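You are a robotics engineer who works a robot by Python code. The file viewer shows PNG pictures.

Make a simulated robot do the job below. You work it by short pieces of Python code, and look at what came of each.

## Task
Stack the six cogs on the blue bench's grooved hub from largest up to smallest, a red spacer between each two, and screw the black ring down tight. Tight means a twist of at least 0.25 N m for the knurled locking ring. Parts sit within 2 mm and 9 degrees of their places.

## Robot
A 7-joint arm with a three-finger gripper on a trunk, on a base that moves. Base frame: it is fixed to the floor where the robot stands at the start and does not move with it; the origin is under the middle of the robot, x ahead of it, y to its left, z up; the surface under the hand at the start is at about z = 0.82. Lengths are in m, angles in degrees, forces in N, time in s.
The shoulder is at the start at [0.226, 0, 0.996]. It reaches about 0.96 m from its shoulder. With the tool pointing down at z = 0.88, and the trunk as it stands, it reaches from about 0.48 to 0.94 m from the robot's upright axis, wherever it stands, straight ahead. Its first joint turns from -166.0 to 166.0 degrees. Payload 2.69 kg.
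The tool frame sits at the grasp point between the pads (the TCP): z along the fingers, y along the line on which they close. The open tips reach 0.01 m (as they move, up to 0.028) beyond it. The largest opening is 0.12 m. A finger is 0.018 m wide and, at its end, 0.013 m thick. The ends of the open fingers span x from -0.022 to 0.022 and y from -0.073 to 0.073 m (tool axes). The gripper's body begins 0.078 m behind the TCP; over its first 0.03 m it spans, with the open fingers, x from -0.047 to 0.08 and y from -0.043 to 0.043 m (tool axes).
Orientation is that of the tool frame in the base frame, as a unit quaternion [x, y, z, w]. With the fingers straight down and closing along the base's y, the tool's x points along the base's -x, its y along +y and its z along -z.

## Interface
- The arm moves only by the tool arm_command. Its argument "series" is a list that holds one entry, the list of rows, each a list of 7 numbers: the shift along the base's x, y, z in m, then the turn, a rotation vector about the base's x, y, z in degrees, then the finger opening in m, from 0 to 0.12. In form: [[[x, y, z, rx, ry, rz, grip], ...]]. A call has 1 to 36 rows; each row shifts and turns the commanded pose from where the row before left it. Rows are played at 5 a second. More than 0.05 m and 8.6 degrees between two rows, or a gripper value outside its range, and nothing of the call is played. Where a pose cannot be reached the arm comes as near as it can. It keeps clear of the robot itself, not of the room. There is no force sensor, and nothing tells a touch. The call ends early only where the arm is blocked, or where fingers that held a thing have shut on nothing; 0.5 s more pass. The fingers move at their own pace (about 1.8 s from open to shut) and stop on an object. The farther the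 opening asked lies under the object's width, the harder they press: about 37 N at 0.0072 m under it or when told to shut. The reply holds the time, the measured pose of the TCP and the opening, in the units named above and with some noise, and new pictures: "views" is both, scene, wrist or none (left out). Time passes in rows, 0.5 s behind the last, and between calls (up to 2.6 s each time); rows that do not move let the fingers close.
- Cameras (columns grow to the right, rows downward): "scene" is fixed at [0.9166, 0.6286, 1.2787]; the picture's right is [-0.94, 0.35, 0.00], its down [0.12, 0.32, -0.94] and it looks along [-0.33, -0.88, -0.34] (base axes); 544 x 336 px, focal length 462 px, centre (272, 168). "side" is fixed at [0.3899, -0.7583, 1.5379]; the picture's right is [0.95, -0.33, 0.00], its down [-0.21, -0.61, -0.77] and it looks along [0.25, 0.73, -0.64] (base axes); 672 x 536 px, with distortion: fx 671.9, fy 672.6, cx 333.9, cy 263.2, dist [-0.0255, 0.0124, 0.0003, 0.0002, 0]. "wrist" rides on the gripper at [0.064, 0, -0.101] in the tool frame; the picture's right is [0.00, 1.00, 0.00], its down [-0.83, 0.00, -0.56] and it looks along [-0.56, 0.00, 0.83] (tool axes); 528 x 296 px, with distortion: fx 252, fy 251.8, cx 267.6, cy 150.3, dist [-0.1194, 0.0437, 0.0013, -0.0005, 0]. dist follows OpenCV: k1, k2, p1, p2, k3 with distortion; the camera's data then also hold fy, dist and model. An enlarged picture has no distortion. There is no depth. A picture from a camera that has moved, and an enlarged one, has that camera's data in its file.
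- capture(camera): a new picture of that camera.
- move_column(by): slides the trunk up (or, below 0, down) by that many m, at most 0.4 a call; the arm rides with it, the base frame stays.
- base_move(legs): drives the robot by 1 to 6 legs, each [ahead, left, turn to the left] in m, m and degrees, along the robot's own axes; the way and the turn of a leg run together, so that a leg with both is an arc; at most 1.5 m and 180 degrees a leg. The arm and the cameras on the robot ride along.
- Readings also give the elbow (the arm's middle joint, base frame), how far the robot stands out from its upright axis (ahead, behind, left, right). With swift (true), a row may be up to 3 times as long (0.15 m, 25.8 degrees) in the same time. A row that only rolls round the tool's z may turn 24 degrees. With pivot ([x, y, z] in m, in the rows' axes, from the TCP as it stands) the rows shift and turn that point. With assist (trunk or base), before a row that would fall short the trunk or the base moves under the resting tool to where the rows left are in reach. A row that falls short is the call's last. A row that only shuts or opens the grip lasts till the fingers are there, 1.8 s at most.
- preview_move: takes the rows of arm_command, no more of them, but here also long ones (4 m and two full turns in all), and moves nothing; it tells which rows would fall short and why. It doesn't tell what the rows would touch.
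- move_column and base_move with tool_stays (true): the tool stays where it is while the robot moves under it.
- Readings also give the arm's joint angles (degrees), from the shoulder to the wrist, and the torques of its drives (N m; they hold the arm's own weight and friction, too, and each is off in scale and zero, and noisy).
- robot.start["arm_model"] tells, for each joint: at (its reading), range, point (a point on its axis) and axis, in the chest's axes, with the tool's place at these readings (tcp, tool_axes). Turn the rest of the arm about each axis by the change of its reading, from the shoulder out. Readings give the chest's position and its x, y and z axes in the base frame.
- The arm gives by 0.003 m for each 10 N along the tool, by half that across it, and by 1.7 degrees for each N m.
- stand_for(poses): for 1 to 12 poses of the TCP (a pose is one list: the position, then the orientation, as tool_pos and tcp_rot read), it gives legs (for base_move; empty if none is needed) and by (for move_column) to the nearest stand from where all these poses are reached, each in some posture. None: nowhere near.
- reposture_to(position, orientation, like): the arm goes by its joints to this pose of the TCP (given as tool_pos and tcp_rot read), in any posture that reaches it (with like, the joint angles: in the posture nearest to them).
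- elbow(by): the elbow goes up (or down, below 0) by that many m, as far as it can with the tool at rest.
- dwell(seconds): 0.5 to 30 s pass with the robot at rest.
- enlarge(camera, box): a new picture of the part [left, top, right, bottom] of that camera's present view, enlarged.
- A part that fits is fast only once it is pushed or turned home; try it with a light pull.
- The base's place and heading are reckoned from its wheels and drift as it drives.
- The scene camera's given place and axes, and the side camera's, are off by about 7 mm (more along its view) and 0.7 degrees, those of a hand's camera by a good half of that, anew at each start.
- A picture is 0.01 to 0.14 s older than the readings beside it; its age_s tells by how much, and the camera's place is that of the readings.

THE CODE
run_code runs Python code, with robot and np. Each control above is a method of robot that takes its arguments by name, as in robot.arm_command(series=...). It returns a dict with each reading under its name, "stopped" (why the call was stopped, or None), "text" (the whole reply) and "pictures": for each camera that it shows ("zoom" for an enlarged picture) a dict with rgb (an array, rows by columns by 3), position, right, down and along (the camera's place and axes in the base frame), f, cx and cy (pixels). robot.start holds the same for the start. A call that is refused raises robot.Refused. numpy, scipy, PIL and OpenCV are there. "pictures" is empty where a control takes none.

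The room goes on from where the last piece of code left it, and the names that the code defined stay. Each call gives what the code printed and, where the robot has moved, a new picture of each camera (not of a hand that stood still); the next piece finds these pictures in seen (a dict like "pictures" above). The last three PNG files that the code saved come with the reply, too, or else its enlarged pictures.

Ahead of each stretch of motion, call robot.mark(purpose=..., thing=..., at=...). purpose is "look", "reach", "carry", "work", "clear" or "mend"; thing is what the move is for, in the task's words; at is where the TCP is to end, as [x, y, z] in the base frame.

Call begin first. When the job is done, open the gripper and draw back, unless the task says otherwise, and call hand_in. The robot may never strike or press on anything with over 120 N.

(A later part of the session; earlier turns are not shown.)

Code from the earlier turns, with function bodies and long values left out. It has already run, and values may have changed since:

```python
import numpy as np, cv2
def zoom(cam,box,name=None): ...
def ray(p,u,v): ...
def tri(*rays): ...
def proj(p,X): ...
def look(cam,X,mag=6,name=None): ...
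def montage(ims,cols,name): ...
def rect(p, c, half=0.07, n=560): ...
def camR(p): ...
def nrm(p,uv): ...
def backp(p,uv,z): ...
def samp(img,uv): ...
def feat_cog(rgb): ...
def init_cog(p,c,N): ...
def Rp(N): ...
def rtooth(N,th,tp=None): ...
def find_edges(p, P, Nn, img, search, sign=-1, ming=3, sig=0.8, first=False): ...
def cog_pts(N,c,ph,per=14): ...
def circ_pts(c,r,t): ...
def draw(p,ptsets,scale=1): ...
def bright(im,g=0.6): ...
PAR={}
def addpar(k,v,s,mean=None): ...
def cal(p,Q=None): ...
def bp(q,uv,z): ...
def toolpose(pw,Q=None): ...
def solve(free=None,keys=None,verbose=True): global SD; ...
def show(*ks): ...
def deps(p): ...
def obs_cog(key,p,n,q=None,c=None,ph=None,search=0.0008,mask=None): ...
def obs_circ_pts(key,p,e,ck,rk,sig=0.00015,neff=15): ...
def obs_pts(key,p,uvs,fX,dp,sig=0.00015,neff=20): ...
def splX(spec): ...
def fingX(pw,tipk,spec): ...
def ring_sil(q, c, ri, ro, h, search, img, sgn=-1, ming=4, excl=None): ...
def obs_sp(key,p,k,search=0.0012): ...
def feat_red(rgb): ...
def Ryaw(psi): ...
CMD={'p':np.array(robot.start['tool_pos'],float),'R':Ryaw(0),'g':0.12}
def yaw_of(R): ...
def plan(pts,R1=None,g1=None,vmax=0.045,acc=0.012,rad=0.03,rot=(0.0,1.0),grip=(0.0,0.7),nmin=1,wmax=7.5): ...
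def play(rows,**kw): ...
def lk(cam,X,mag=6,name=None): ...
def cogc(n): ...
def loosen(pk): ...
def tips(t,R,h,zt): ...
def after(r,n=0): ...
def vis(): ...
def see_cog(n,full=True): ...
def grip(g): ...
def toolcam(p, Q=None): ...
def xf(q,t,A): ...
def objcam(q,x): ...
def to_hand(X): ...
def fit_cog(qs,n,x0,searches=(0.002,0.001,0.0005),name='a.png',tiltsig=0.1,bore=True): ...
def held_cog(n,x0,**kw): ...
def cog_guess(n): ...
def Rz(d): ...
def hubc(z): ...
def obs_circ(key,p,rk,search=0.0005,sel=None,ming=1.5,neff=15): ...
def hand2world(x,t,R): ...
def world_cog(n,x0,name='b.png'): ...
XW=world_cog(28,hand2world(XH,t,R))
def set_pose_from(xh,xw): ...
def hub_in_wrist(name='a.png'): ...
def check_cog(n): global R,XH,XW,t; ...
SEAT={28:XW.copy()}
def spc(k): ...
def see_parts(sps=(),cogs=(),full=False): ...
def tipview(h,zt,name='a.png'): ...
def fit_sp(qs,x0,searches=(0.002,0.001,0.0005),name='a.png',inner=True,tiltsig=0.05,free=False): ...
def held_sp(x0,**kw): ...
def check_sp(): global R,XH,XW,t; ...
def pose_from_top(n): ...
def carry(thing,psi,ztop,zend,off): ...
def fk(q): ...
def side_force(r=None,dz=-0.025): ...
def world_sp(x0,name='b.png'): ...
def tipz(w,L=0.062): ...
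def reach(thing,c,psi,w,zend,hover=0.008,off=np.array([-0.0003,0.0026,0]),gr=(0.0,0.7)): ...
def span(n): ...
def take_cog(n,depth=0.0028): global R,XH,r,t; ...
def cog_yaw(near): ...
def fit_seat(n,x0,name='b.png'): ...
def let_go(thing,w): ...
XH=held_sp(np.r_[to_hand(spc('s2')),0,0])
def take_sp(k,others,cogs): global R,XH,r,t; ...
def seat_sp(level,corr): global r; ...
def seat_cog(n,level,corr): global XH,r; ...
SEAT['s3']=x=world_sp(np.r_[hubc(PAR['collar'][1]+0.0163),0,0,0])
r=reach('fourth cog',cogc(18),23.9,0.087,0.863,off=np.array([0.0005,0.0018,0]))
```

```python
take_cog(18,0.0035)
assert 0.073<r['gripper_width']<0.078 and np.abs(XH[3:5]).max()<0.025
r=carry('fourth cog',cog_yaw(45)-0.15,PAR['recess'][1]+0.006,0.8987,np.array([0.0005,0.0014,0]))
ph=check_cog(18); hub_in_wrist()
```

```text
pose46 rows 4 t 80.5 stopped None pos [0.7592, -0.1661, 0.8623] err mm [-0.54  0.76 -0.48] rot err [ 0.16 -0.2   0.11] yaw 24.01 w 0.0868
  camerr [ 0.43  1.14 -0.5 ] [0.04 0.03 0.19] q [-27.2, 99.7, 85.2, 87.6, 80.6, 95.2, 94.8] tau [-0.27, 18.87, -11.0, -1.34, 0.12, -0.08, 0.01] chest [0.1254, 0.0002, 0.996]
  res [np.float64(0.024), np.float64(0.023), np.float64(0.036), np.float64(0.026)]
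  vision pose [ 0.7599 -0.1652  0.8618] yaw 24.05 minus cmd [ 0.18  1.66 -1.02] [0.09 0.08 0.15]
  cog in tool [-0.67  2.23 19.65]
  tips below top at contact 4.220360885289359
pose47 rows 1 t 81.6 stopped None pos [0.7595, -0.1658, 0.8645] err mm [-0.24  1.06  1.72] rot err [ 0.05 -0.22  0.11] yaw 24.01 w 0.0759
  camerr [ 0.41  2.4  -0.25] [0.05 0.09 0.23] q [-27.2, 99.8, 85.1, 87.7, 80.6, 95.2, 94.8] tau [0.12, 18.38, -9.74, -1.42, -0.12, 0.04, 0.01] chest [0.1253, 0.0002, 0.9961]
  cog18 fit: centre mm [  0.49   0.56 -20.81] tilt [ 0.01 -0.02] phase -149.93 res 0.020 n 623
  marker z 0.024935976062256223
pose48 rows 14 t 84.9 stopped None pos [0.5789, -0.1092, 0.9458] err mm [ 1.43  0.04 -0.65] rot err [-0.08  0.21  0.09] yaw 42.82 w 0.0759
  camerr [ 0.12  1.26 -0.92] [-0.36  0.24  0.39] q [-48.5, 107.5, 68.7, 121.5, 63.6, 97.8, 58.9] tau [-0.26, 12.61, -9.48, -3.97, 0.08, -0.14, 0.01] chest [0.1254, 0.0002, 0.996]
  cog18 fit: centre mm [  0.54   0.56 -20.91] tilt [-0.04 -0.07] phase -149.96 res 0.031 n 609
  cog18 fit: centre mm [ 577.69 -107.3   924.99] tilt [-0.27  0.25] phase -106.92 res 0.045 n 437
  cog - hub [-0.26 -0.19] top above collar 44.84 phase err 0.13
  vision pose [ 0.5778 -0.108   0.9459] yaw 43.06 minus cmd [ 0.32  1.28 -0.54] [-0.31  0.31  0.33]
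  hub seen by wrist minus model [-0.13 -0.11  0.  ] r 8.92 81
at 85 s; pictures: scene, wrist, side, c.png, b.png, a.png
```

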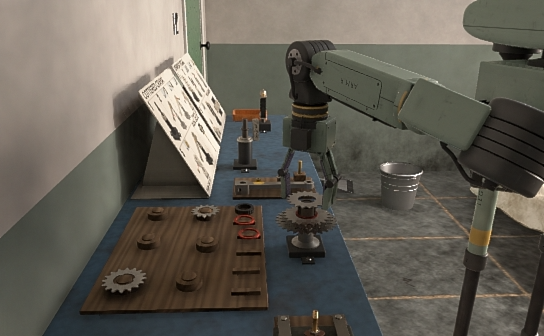

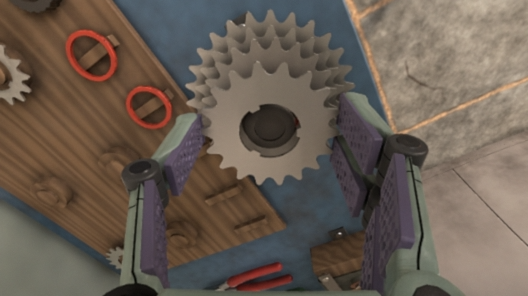

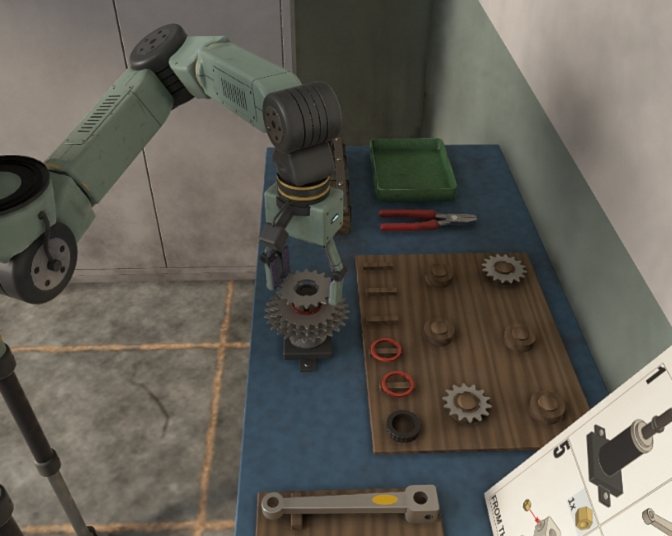

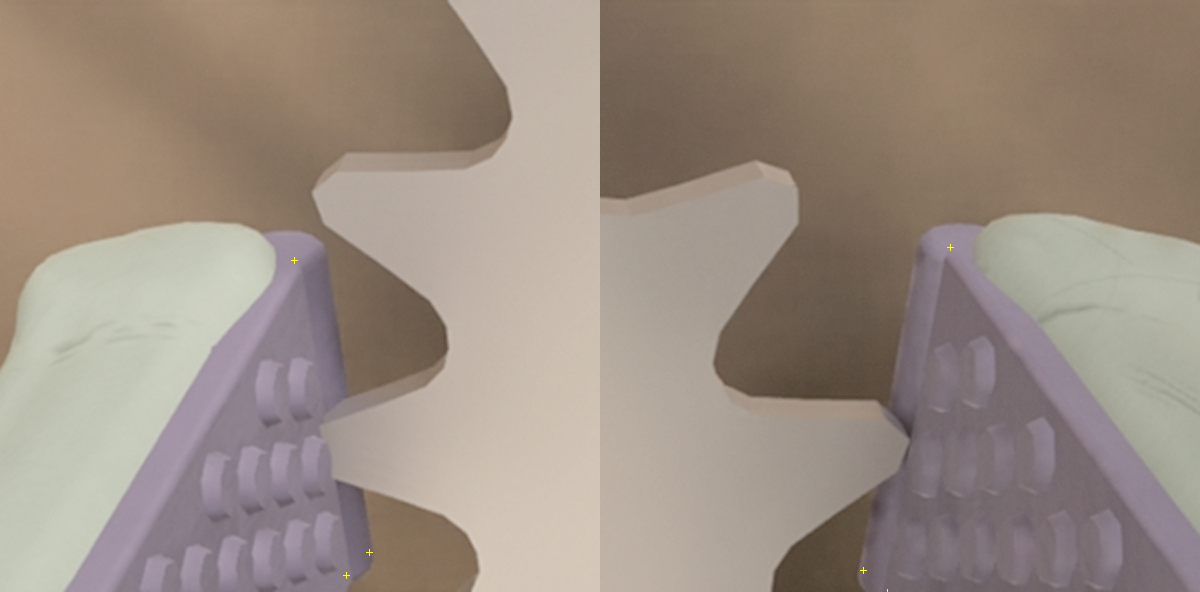

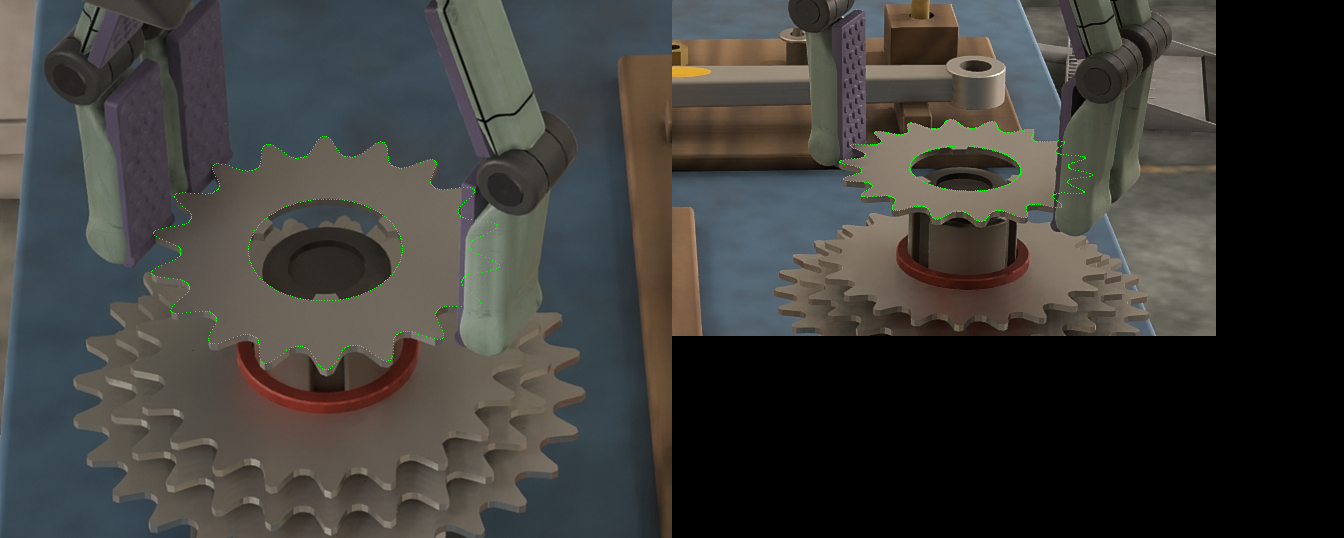

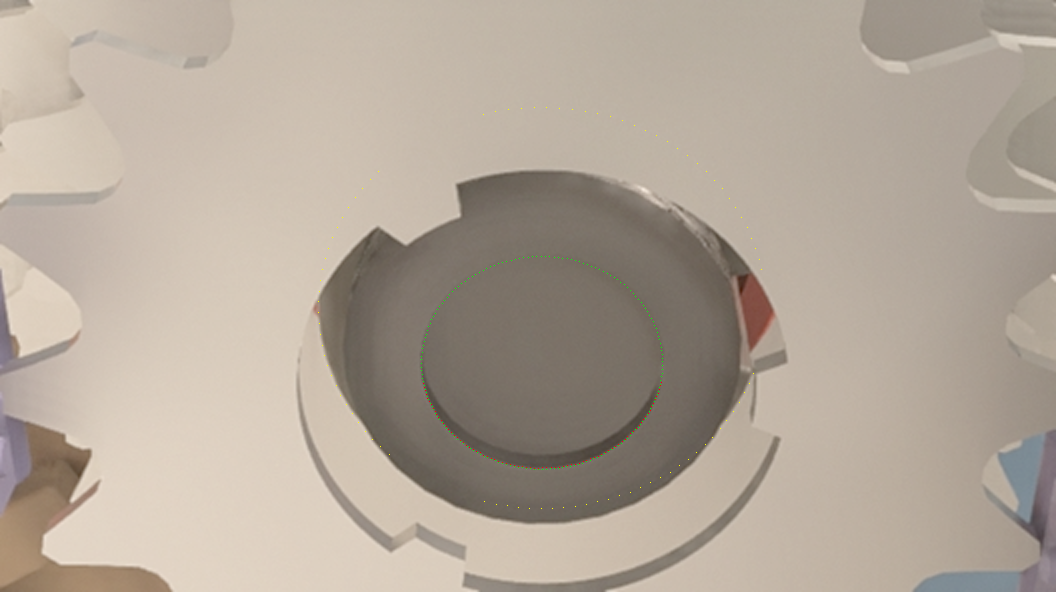

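```python
seat_cog(18,0.0185,[0.0001,0.0])
r=let_go('fourth cog',0.086); SEAT[18]=x=fit_seat(18,np.r_[hubc(PAR['collar'][1]+0.0185),0,0,SEAT[18][5]],'c.png')
assert abs(x[2]-PAR['collar'][1]-0.0185)<0.0004
r=reach('red spacer',spc('s4'),15,0.052,0.861,gr=(0.2,0.8),off=np.array([0.0004,0.0016,0]))
t,R=see_parts(['s4','s5'],[14]);print('spacer in hand',to_hand(spc('s4'))*1000)
assert np.hypot(*to_hand(spc('s4'))[:2])<0.003
take_sp('s4',['s5'],[])
r=carry('red spacer',50,0.9185,0.9035,np.array([0.0006,0.0015,-0.0003]))
check_sp(); hub_in_wrist()
```

```text
pose49 rows 5 t 86.0 stopped None pos [0.5781, -0.1086, 0.9331] err mm [0.53 0.64 0.64] rot err [-0.15  0.06  0.09] yaw 42.82 w 0.0759
  camerr [ 0.09  1.14 -0.44] [-0.41  0.21  0.36] q [-48.7, 106.6, 70.2, 122.8, 65.1, 96.7, 58.6] tau [-0.44, 12.78, -9.21, -3.39, -0.12, 0.04, 0.02] chest [0.1255, 0.0002, 0.996]
  cog18 fit: centre mm [  0.48   0.56 -20.88] tilt [-0.03 -0.09] phase -149.96 res 0.029 n 523
  cog18 - hub [-0.31  0.09] top above collar 30.73 tilt [-0.31  0.27] phase err 0.12 res 0.062 n 265
  side force [-0.4267  0.2453]
pose50 rows 4 t 87.1 stopped None pos [0.578, -0.1086, 0.9194] err mm [ 0.39  0.67 -0.53] rot err [-0.15  0.06  0.09] yaw 42.82 w 0.0759
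  camerr [2.18 1.63 0.23] [-0.31  0.26  0.35] q [-48.9, 106.3, 72.0, 123.8, 66.3, 95.1, 58.6] tau [0.06, 13.16, -9.08, -3.68, -0.09, 0.12, 0.01] chest [0.1262, -0.0004, 0.9971]
  cog18 - hub [-0.32  0.09] top above collar 18.32 tilt [-0.32  0.31] phase err 0.11 res 0.071 n 200
  side force [-0.4495  0.3243]
pose51 rows 1 t 87.8 stopped None pos [0.5779, -0.1086, 0.9194] err mm [ 0.29  0.67 -0.53] rot err [-0.15  0.06  0.09] yaw 42.82 w 0.0861
  camerr [2.19 1.56 0.25] [-0.29  0.25  0.35] q [-48.9, 106.3, 71.9, 123.8, 66.3, 95.1, 58.5] tau [0.08, 13.13, -9.41, -3.66, -0.01, -0.01, 0.03] chest [0.1262, -0.0004, 0.997]
  cog18 - hub [-0.3   0.07] top above collar 18.40 tilt [-0.07  0.05] phase err 0.19 res 0.065 n 240
pose52 rows 13 t 90.7 stopped None pos [0.6733, -0.1742, 0.8718] err mm [ 0.97  0.22 -1.24] rot err [-0.1  -0.13  0.29] yaw 15.29 w 0.0516
  camerr [ 0.19  0.83 -0.52] [-0.1   0.05  0.38] q [-32.7, 100.2, 81.3, 105.6, 77.9, 95.4, 90.5] tau [-0.15, 16.2, -10.75, -1.52, 0.01, -0.08, 0.04] chest [0.1262, -0.0004, 0.997]
iters 3 {"('s4', 'wrist', 52)": 0.7, "('s5', 'wrist', 52)": 0.7, "(14, 'wrist', 52)": 0.3}
  vision pose [ 0.6724 -0.1726  0.8715] yaw 15.37 minus cmd [ 0.04  1.86 -1.58] [-0.07  0.03  0.37]
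spacer in hand [  0.3043  -0.3124 -33.664 ]
pose53 rows 3 t 91.7 stopped None pos [0.6735, -0.1745, 0.8628] err mm [ 0.69  0.54 -0.37] rot err [ 0.01 -0.11  0.29] yaw 15.29 w 0.0516
  camerr [-0.19  1.37 -1.  ] [0.03 0.03 0.48] q [-32.6, 99.6, 82.2, 106.0, 78.7, 94.7, 90.3] tau [-0.07, 15.99, -10.75, -1.62, 0.04, -0.11, -0.02] chest [0.1262, -0.0004, 0.997]
iters 1 {"('s4', 'wrist', 53)": 0.6, "('s5', 'wrist', 53)": 0.7}
  vision pose [ 0.6721 -0.1735  0.8621] yaw 15.44 minus cmd [-0.73  1.55 -1.04] [0.03 0.07 0.44]
  spacer in hand [  0.8366   0.4558 -24.3325]
pose54 rows 1 t 92.8 stopped None pos [0.674, -0.1747, 0.8628] err mm [ 1.19  0.34 -0.37] rot err [ 0.01 -0.11  0.29] yaw 15.29 w 0.0413
  camerr [ 0.31  1.16 -1.01] [0.03 0.04 0.47] q [-32.6, 99.6, 82.2, 105.9, 78.8, 94.7, 90.3] tau [-0.1, 16.37, -10.64, -1.82, -0.03, -0.03, 0.07] chest [0.1262, -0.0004, 0.997]
  spacer fit: centre mm [  0.07   0.5  -24.35] tilt [0.12 0.16] bias [0.1] res 0.058 n 205
pose55 rows 14 t 95.9 stopped None pos [0.5787, -0.1095, 0.9435] err mm [ 1.01 -0.52  0.35] rot err [ 0.15 -0.06 -0.1 ] yaw 49.90 w 0.0413
  camerr [0.07 0.41 0.5 ] [0.01 0.08 0.26] q [-48.6, 108.3, 69.6, 121.9, 63.6, 96.7, 51.9] tau [-0.72, 12.64, -9.3, -3.65, 0.04, -0.11, -0.03] chest [0.1262, -0.0004, 0.997]
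  spacer fit: centre mm [ -0.28   0.54 -23.94] tilt [-0.23 -0.17] bias [-0.14] res 0.022 n 101
  spacer fit: centre mm [ 577.22 -108.23  917.76] tilt [-0.43  0.27] bias [0.06 0.06] res 0.070 n 289
  spacer - hub [-0.73 -1.12] top above collar 37.61
  vision pose [ 0.5778 -0.1084  0.9417] yaw 50.26 minus cmd [ 0.15  0.62 -1.45] [0.01 0.08 0.26]
  hub seen by wrist minus model [ 0.06 -0.06  0.  ] r 8.86 82
at 96 s; pictures: scene, wrist, side, c.png, b.png, a.png
```

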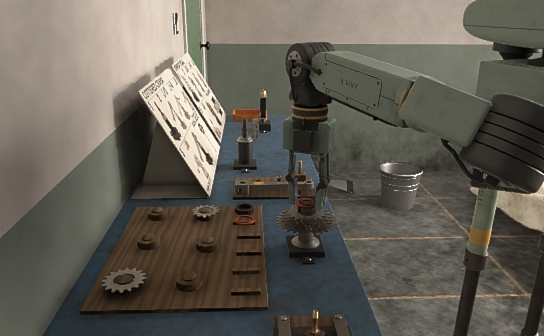

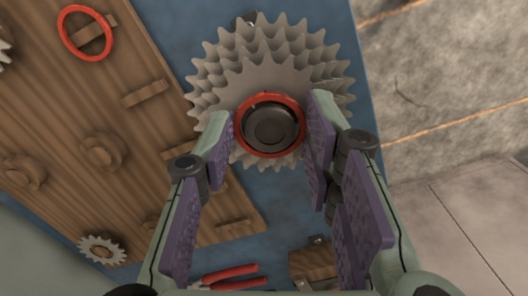

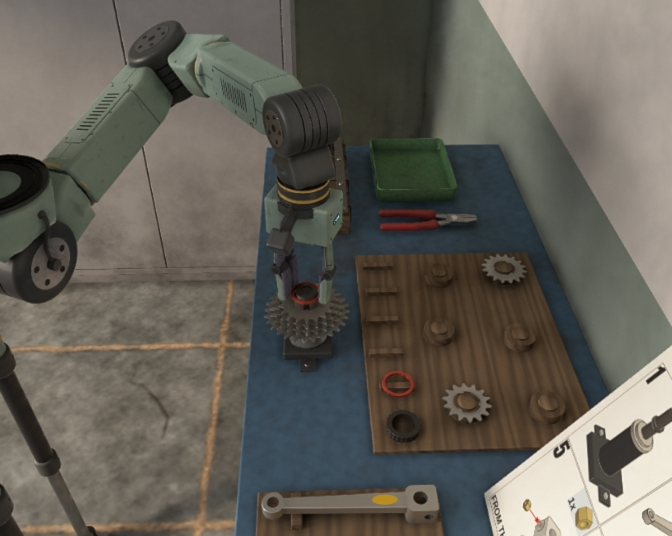

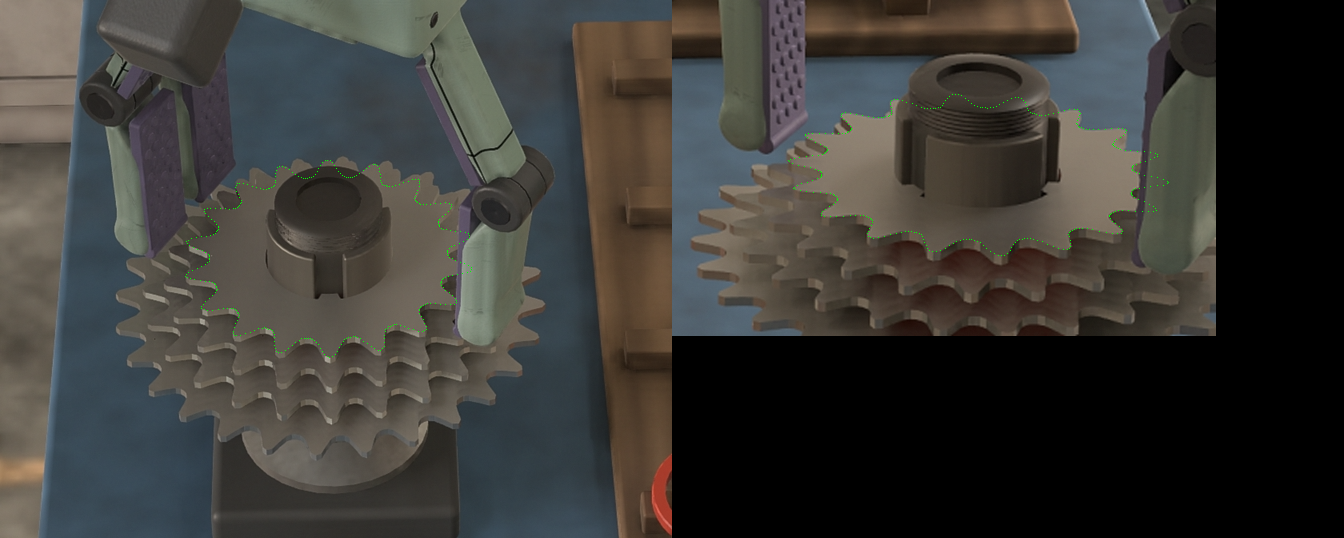

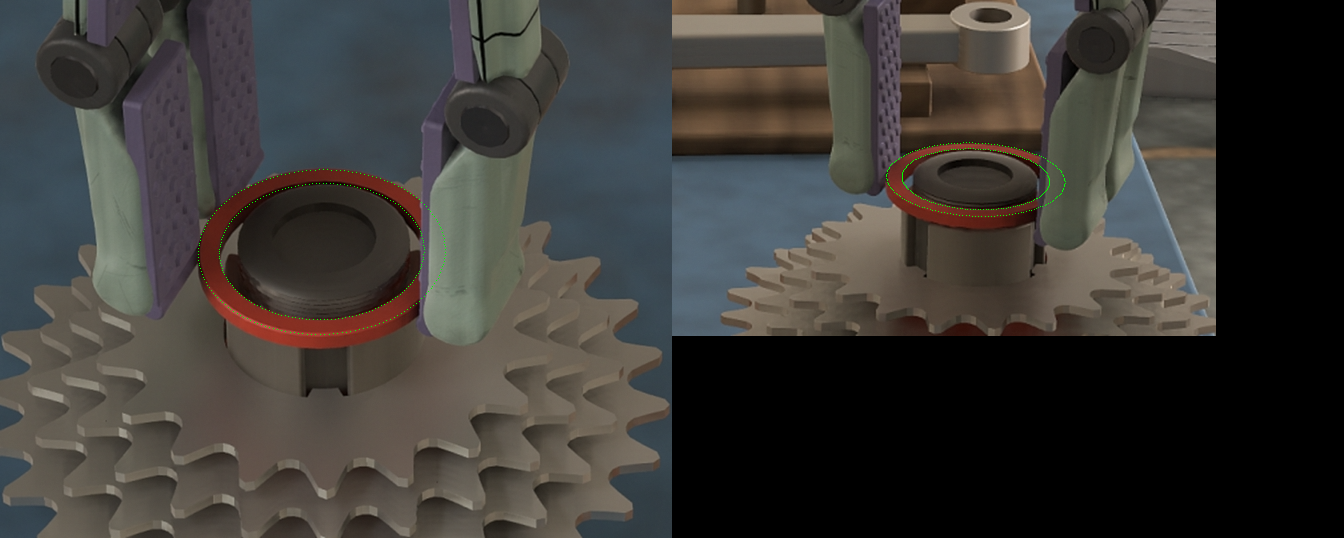

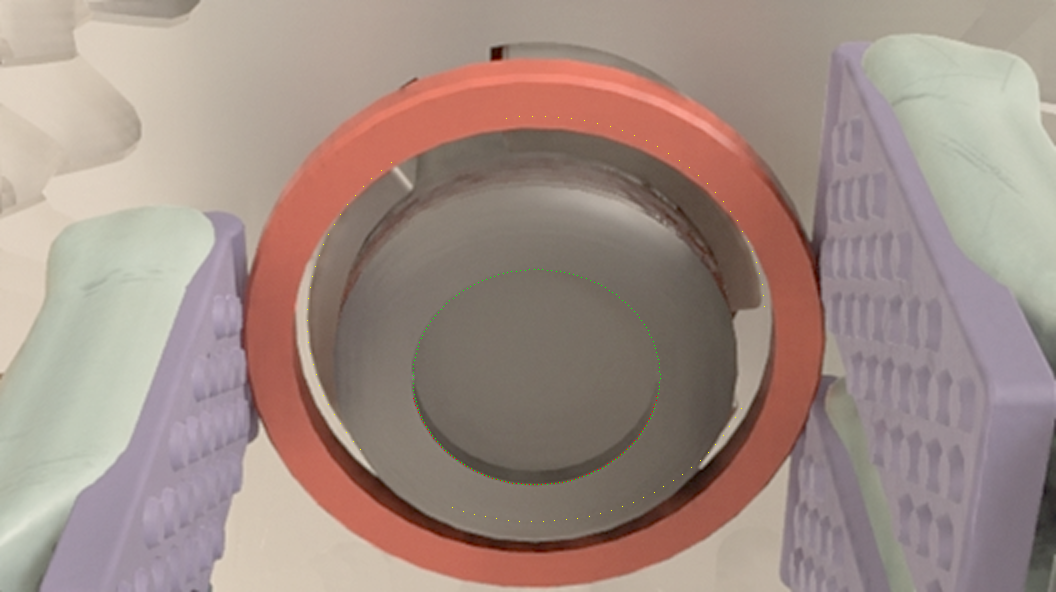

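```python
seat_sp(0.0185+0.0005,[0.00075,0.0009])
r=let_go('red spacer',0.052)
SEAT['s4']=x=world_sp(np.r_[hubc(PAR['collar'][1]+0.0218),0,0,0])
assert abs(x[2]-PAR['collar'][1]-0.0218)<0.0005
print(span(16))
d=np.r_[PAR['c16'][:2],0.945]-np.r_[CMD['p'][:2],0.975]
pv=robot.preview_move(series=[[[0,0,float(0.975-CMD['p'][2]),0,0,0,0.07],[*map(float,d),0,0,5.9,0.07],[0,0,-0.085,0,0,0,0.07]]]);print(pv['text'])
assert pv['text'].startswith('every row')
r=reach('fifth cog',cogc(16),55.9,0.079,0.864,off=np.array([0.0003,0.0026,0]))
t,R=see_cog(16,False)
```

```text
pose56 rows 4 t 97.0 stopped None pos [0.5795, -0.1083, 0.9384] err mm [ 1.06 -0.22  1.51] rot err [ 0.15 -0.06  0.05] yaw 50.05 w 0.0413
  camerr [1.29 0.25 0.03] [-0.07  0.18  0.22] q [-48.9, 107.9, 70.2, 122.3, 64.3, 96.3, 52.0] tau [-0.46, 12.36, -8.95, -3.68, 0.1, -0.09, -0.03] chest [0.1262, -0.0004, 0.997]
  spacer fit: centre mm [ -0.28   0.56 -23.97] tilt [-0.33 -0.06] bias [-0.12] res 0.025 n 105
  spacer fit: centre mm [ 577.84 -106.74  912.37] tilt [-0.06  0.2 ] bias [-0.02  0.05] res 0.049 n 223
  spacer - hub [-0.11  0.37] top above collar 32.21
  vision pose [ 0.5785 -0.1069  0.9363] yaw 50.22 minus cmd [ 0.08  1.23 -0.56] [-0.07  0.18  0.22]
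  side force [ 0.5119 -0.0578]
pose57 rows 4 t 97.9 stopped None pos [0.5787, -0.1081, 0.9292] err mm [0.23 0.16 1.96] rot err [-0.1  -0.05  0.05] yaw 50.05 w 0.0413
  camerr [-0.52  0.77 -0.33] [-0.16  0.21  0.24] q [-49.0, 107.2, 71.2, 123.1, 65.3, 95.5, 51.8] tau [-1.0, 12.47, -8.41, -3.73, 0.14, 0.42, 0.08] chest [0.1261, -0.0005, 0.9971]
  spacer fit: centre mm [ -0.04   0.56 -24.3 ] tilt [-0.37 -0.88] bias [-0.1] res 0.037 n 72
  spacer fit: centre mm [ 577.79 -106.95  903.11] tilt [-0.54  0.38] bias [0.08 0.14] res 0.042 n 185
  spacer - hub [-0.16  0.16] top above collar 22.96
  vision pose [ 0.5783 -0.1072  0.9274] yaw 50.24 minus cmd [-0.13  1.05  0.17] [-0.16  0.21  0.24]
  side force [0.2452 1.841 ]
pose58 rows 1 t 98.7 stopped None pos [0.579, -0.1078, 0.9282] err mm [0.53 0.46 0.96] rot err [-0.1  -0.05  0.05] yaw 50.05 w 0.0524
  camerr [-0.47  1.22 -0.88] [-0.21  0.23  0.27] q [-49.0, 107.1, 71.2, 123.2, 65.3, 95.5, 51.9] tau [0.32, 13.11, -8.74, -3.48, -0.08, -0.14, 0.02] chest [0.1261, -0.0003, 0.997]
  spacer fit: centre mm [ 577.64 -107.06  901.88] tilt [-0.64  0.13] bias [0.03 0.08] res 0.051 n 233
  spacer - hub [-0.31  0.05] top above collar 21.72
(np.float64(0.06877681978706554), np.float64(0.0013606162927843578))
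every row is in reach
pose59 rows 16 t 102.3 stopped None pos [0.9175, -0.0787, 0.8729] err mm [ 0.57 -0.78 -0.72] rot err [ 0.    0.   -0.11] yaw 55.79 w 0.0792
  camerr [ 0.89  0.03 -0.74] [-0.16  0.12  0.16] q [-12.4, 99.7, 90.2, 37.2, 83.9, 97.5, 99.0] tau [-0.43, 25.07, -6.71, -0.7, 0.01, -0.08, 0.02] chest [0.1262, -0.0004, 0.997]
  res [np.float64(0.027), np.float64(0.026), np.float64(0.031), np.float64(0.029)]
  vision pose [ 0.9173 -0.0763  0.8724] yaw 56.01 minus cmd [ 0.34  1.59 -1.21] [-0.08  0.14  0.11]
  cog in tool [-0.9   0.56 30.29]
at 102 s; pictures: scene, wrist, side, b.png, a.png
```

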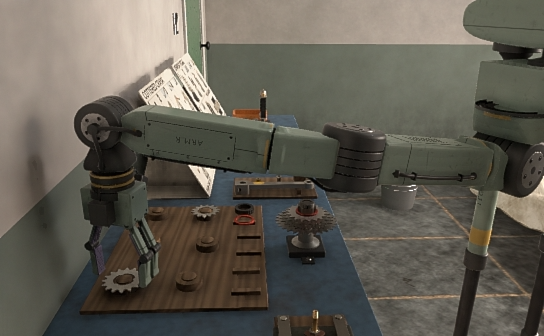

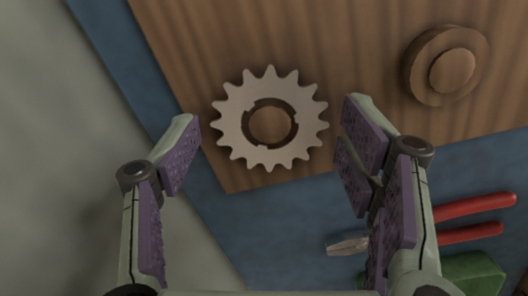

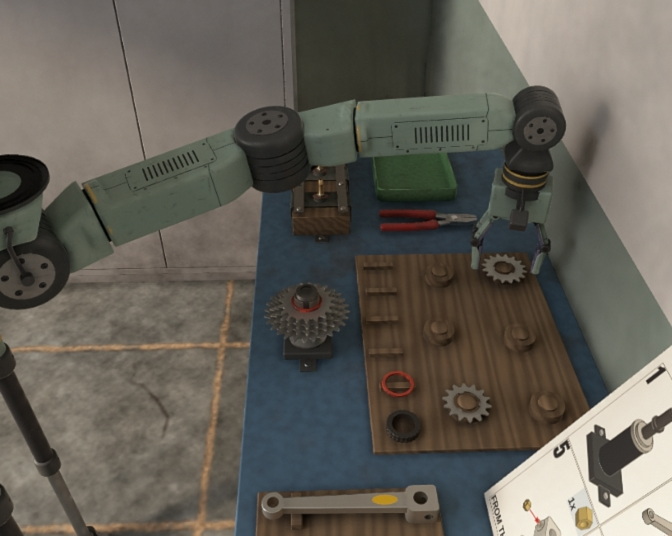

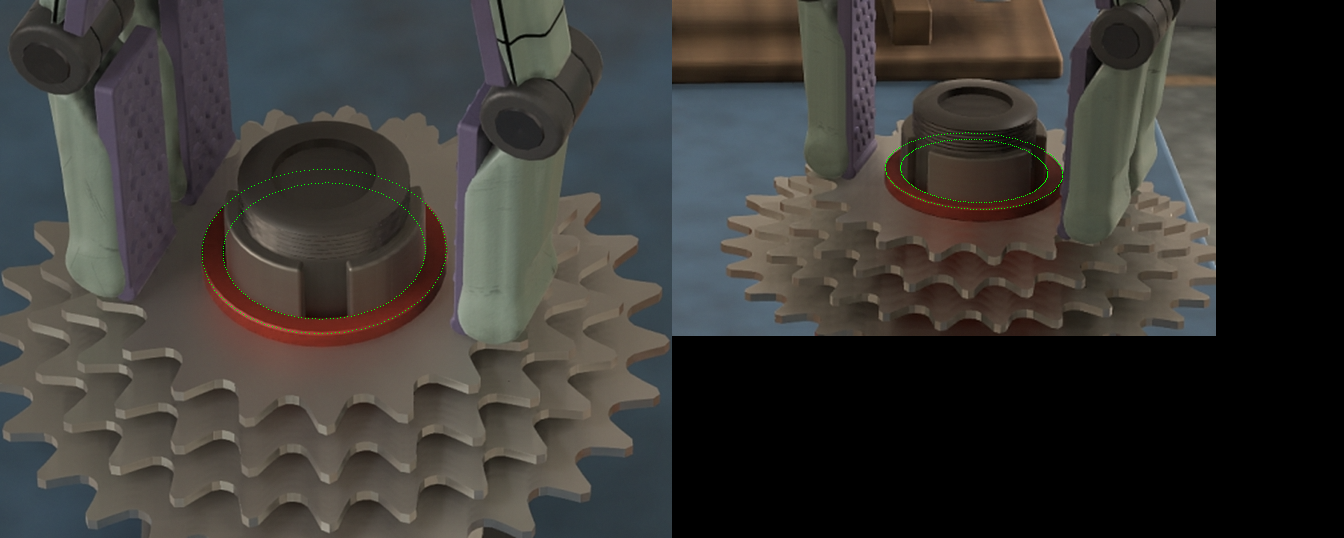

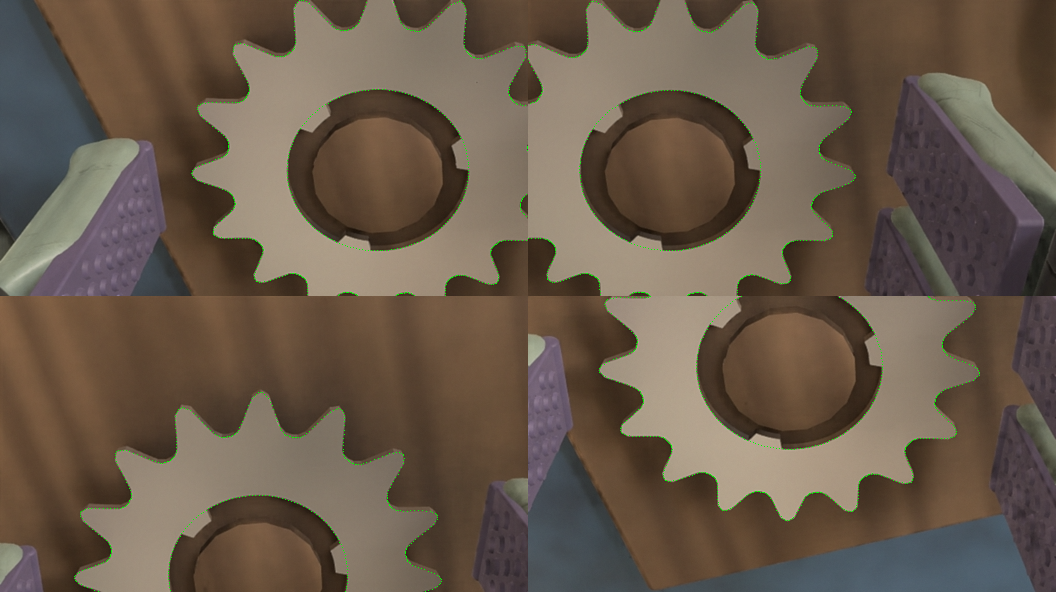

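```python
span0=span
def span(n): return span0(n)[0],0.0007
take_cog(16,0.0038)
assert 0.065<r['gripper_width']<0.070 and np.abs(XH[3:5]).max()<0.025
r=carry('fifth cog',cog_yaw(35)-0.2,PAR['recess'][1]+0.006,0.9042,np.array([0.0002,0.0012,0]))
ph=check_cog(16); hub_in_wrist()
```

```text
pose60 rows 3 t 103.3 stopped None pos [0.9179, -0.078, 0.8652] err mm [ 0.37 -0.73  0.36] rot err [-0.05 -0.15 -0.11] yaw 55.79 w 0.0792
  camerr [ 1.26  0.81 -1.11] [-0.23  0.09  0.26] q [-12.8, 99.0, 90.4, 38.0, 84.1, 96.8, 98.7] tau [-0.1, 24.91, -6.97, -1.05, 0.02, -0.08, 0.04] chest [0.1262, -0.0004, 0.997]
  res [np.float64(0.025), np.float64(0.026), np.float64(0.037), np.float64(0.024)]
  vision pose [ 0.9176 -0.0761  0.8638] yaw 56.05 minus cmd [ 0.07  1.19 -1.02] [-0.15  0.11  0.15]
  cog in tool [-0.5   0.72 21.7 ]
  tips below top at contact 3.6038183133094357
pose61 rows 1 t 104.5 stopped None pos [0.918, -0.078, 0.8651] err mm [ 0.47 -0.73  0.26] rot err [-0.05 -0.15 -0.11] yaw 55.79 w 0.067
  camerr [ 1.28  0.89 -1.11] [-0.25  0.07  0.26] q [-12.8, 99.0, 90.4, 38.0, 84.1, 96.8, 98.7] tau [-0.24, 25.47, -6.82, -1.07, -0.01, -0.02, 0.08] chest [0.1262, -0.0004, 0.997]
  cog16 fit: centre mm [  0.49  -0.03 -21.75] tilt [ 0.12 -0.22] phase -135.08 res 0.021 n 608
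  marker z 0.026140860923045486
pose62 rows 17 t 108.4 stopped None pos [0.5787, -0.1088, 0.9476] err mm [ 1.4  -0.3   0.21] rot err [ 0.22  0.06 -0.07] yaw 27.77 w 0.067
  camerr [-0.58  0.65 -0.15] [0.09 0.21 0.22] q [-48.2, 107.0, 68.3, 121.5, 63.9, 98.7, 73.5] tau [-0.49, 12.82, -9.54, -3.62, 0.07, -0.12, 0.0] chest [0.1262, -0.0002, 0.9961]
  cog16 fit: centre mm [  0.54  -0.03 -21.85] tilt [ 0.11 -0.27] phase -135.12 res 0.035 n 567
  cog16 fit: centre mm [ 577.81 -107.35  924.91] tilt [0.24 0.18] phase -106.99 res 0.053 n 346
  cog - hub [-0.14 -0.24] top above collar 44.75 phase err 0.06
  vision pose [ 0.5774 -0.1076  0.9468] yaw 28.11 minus cmd [ 0.13  0.91 -0.63] [0.03 0.32 0.28]
  hub seen by wrist minus model [-0.04 -0.14  0.  ] r 8.95 82
at 108 s; pictures: scene, wrist, side, c.png, b.png, a.png
```

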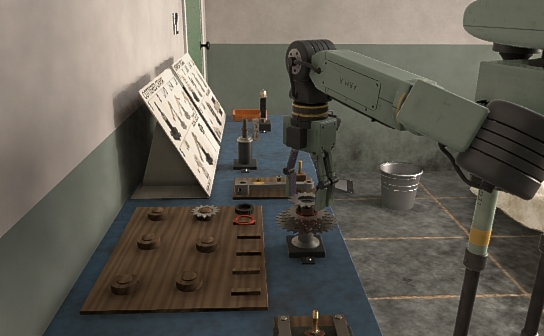

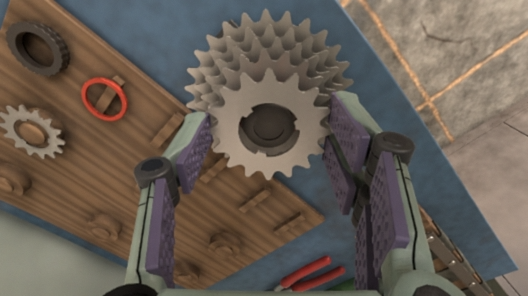

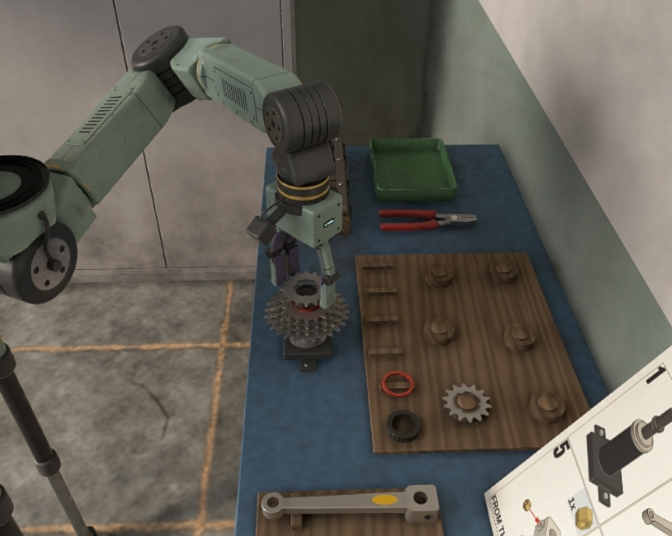

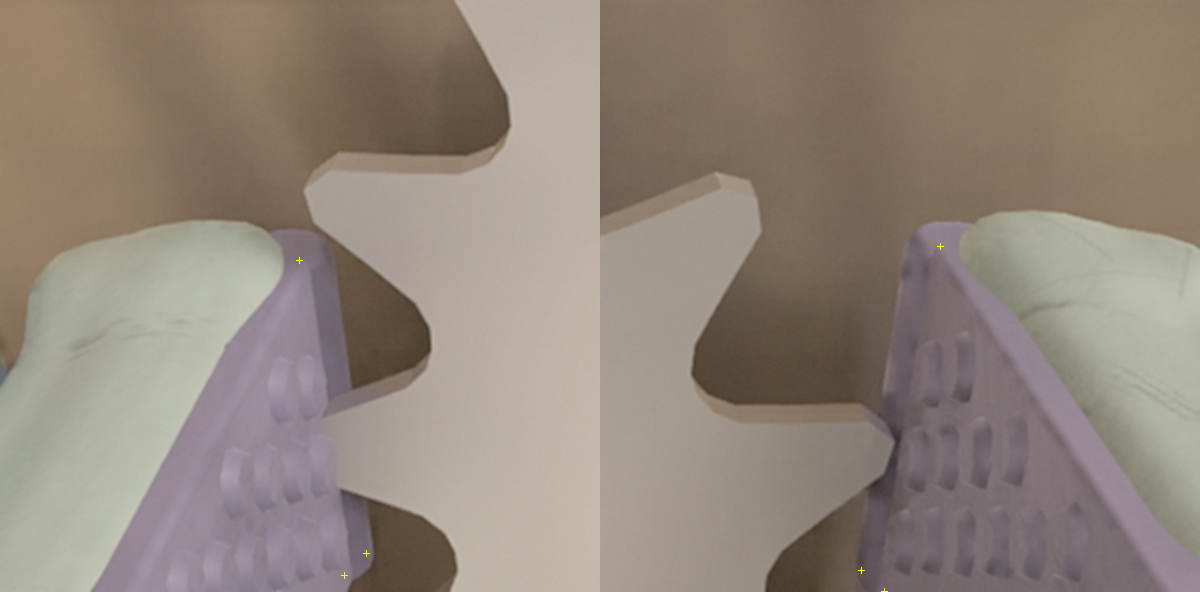

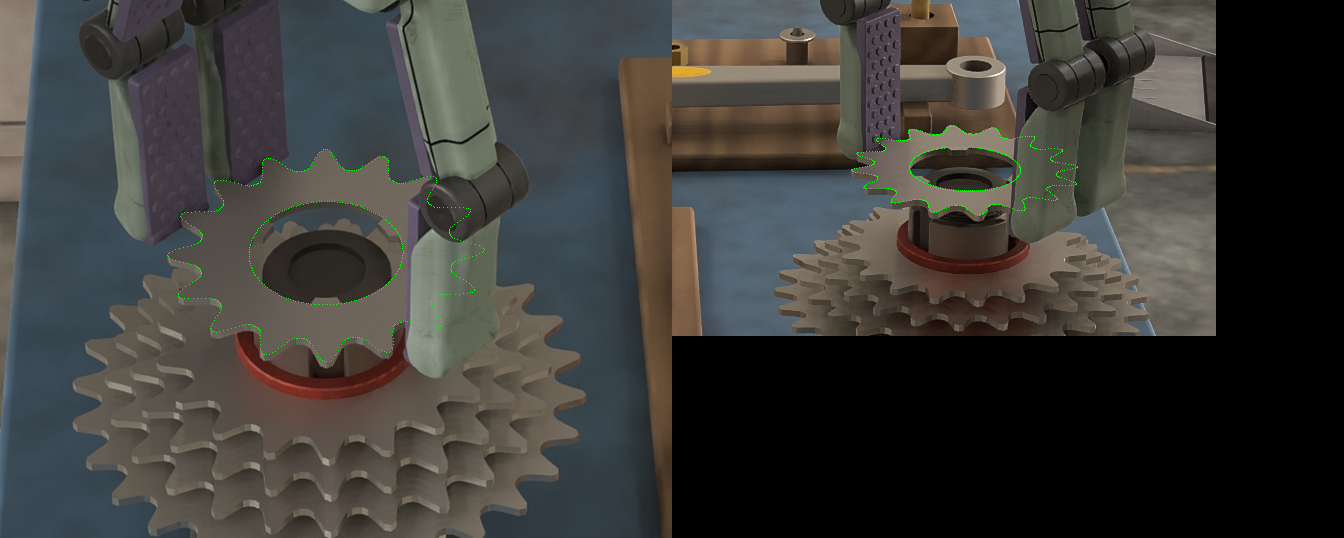

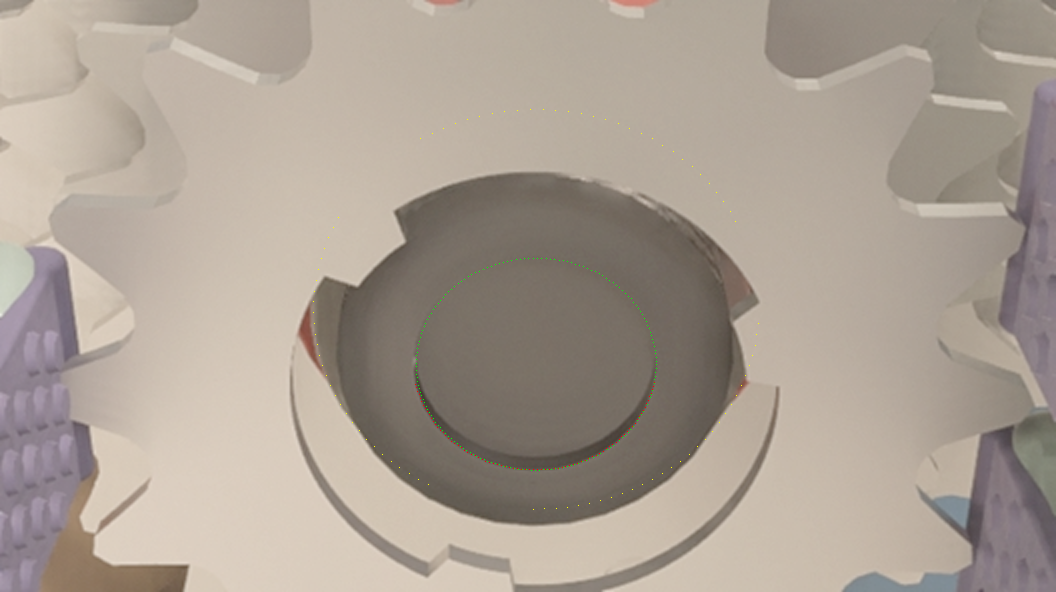

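```python
seat_cog(16,0.024,[0.0001,0.0])
r=let_go('fifth cog',0.078); SEAT[16]=x=fit_seat(16,np.r_[hubc(PAR['collar'][1]+0.024),0,0,SEAT[16][5]],'c.png')
assert abs(x[2]-PAR['collar'][1]-0.024)<0.0004
r=reach('red spacer',spc('s5'),15,0.052,0.861,gr=(0.2,0.8),off=np.array([0.0,0.0017,-0.0005]))
t,R=see_parts(['s5'],[14]);print('spacer in hand',to_hand(spc('s5'))*1000)
PR=lk('wrist',[0.645,-0.297,0.835],3.5)
assert np.hypot(*to_hand(spc('s5'))[:2])<0.003
take_sp('s5',[],[14])
r=carry('red spacer',50,0.9185,0.909,np.array([0.0002,0.001,-0.0005]))
check_sp(); hub_in_wrist()
```

```text
pose63 rows 5 t 109.6 stopped None pos [0.5795, -0.1079, 0.9352] err mm [2.1  0.6  1.71] rot err [0.19 0.17 0.07] yaw 27.91 w 0.067
  camerr [1.1  1.88 0.76] [0.09 0.41 0.34] q [-48.2, 106.1, 69.8, 122.5, 65.3, 97.7, 73.3] tau [-0.32, 12.84, -9.21, -4.04, 0.39, -0.02, 0.09] chest [0.1261, -0.0002, 0.9961]
  cog16 fit: centre mm [  1.28  -0.11 -22.3 ] tilt [0.39 0.82] phase -135.06 res 0.145 n 537
  cog16 - hub [ 0.2  -0.09] top above collar 31.38 tilt [0.24 0.36] phase err 0.01 res 0.061 n 178
  side force [1.5076 0.2494]
pose64 rows 3 t 110.6 stopped None pos [0.5783, -0.1087, 0.9274] err mm [ 1.05 -0.17  1.59] rot err [0.19 0.17 0.07] yaw 27.91 w 0.067
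  camerr [ 0.95 -0.09 -0.51] [0.04 0.32 0.23] q [-48.3, 105.6, 70.6, 123.2, 66.2, 97.0, 73.1] tau [0.38, 12.91, -9.21, -3.46, 0.09, -0.07, 0.03] chest [0.1262, -0.0002, 0.9961]
  cog16 - hub [ 0.22 -0.09] top above collar 23.84 tilt [0.23 0.38] phase err -0.01 res 0.067 n 125
  side force [ 0.349  -0.3377]
pose65 rows 1 t 111.4 stopped None pos [0.5782, -0.1088, 0.9274] err mm [ 0.95 -0.27  1.59] rot err [0.08 0.14 0.07] yaw 27.91 w 0.0783
  camerr [ 0.96 -0.11 -0.5 ] [0.03 0.32 0.23] q [-48.3, 105.6, 70.6, 123.2, 66.2, 97.0, 73.1] tau [0.03, 13.15, -9.5, -3.62, -0.01, -0.03, 0.03] chest [0.1262, -0.0002, 0.9961]
  cog16 - hub [ 0.2 -0.1] top above collar 23.76 tilt [-0.07  0.1 ] phase err 0.00 res 0.053 n 159
pose66 rows 12 t 114.1 stopped None pos [0.6672, -0.2354, 0.8747] err mm [3.12 1.32 1.16] rot err [ 0.    0.   -0.07] yaw 14.93 w 0.0514
  camerr [2.46 2.11 0.84] [-0.15  0.17  0.27] q [-23.8, 102.6, 83.7, 101.0, 76.4, 93.6, 86.7] tau [-0.4, 16.34, -11.12, -1.91, 0.03, -0.08, 0.07] chest [0.1262, -0.0002, 0.9961]
iters 2 {"('s5', 'wrist', 66)": 0.5, "(14, 'wrist', 66)": 0.3}
  vision pose [ 0.6666 -0.2342  0.8734] yaw 15.07 minus cmd [ 2.51  2.47 -0.09] [-0.07  0.12  0.07]
spacer in hand [ -2.5384  -0.0696 -35.6527]
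pose67 rows 4 t 115.1 stopped None pos [0.6632, -0.2379, 0.8626] err mm [ 1.47 -0.05  0.91] rot err [ 0.    0.   -0.07] yaw 14.93 w 0.0514
  camerr [1.8  1.55 0.42] [-0.1   0.25  0.19] q [-23.7, 101.9, 84.6, 102.1, 77.2, 92.7, 85.9] tau [-0.3, 16.24, -10.86, -1.74, 0.09, -0.08, 0.03] chest [0.1262, -0.0002, 0.9961]
iters 2 {"('s5', 'wrist', 67)": 0.6, "(14, 'wrist', 67)": 0.3}
  vision pose [ 0.6628 -0.2361  0.8618] yaw 15.02 minus cmd [1.05 1.79 0.16] [-0.06  0.21  0.02]
  spacer in hand [  1.6178   0.6697 -24.0428]
pose68 rows 1 t 116.6 stopped None pos [0.6642, -0.2366, 0.8624] err mm [2.47 1.25 0.71] rot err [ 0.    0.   -0.07] yaw 14.93 w 0.0416
  camerr [ 0.95  0.79 -0.15] [-0.01  0.24  0.08] q [-23.6, 101.9, 84.7, 101.9, 77.2, 92.7, 86.0] tau [0.15, 16.89, -10.71, -2.04, 0.01, -0.06, 0.03] chest [0.1262, -0.0002, 0.9961]
  spacer fit: centre mm [  0.86   0.42 -23.96] tilt [0.13 0.34] bias [0.08] res 0.065 n 208
pose69 rows 14 t 119.7 stopped None pos [0.5787, -0.1074, 0.9426] err mm [ 1.18  1.63 -0.36] rot err [-0.1   0.21 -0.31] yaw 49.69 w 0.0416
  camerr [-0.15  2.37 -0.65] [-0.29  0.48  0.03] q [-49.6, 109.6, 70.1, 121.9, 62.6, 95.4, 53.2] tau [-0.39, 12.33, -9.53, -3.83, -0.01, -0.09, 0.0] chest [0.1262, -0.0002, 0.996]
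  spacer fit: centre mm [  0.67   0.44 -23.94] tilt [-0.21 -0.25] bias [-0.11] res 0.021 n 93
  spacer fit: centre mm [ 577.39 -105.54  917.79] tilt [-0.28  0.48] bias [0.   0.09] res 0.089 n 306
  spacer - hub [-0.56  1.56] top above collar 37.64
  vision pose [ 0.5775 -0.1062  0.9417] yaw 50.03 minus cmd [-0.02  2.82 -1.23] [-0.29  0.48  0.03]
  hub seen by wrist minus model [-0.01  0.03  0.  ] r 8.87 81
at 120 s; pictures: scene, wrist, side, c.png, b.png, a.png
```

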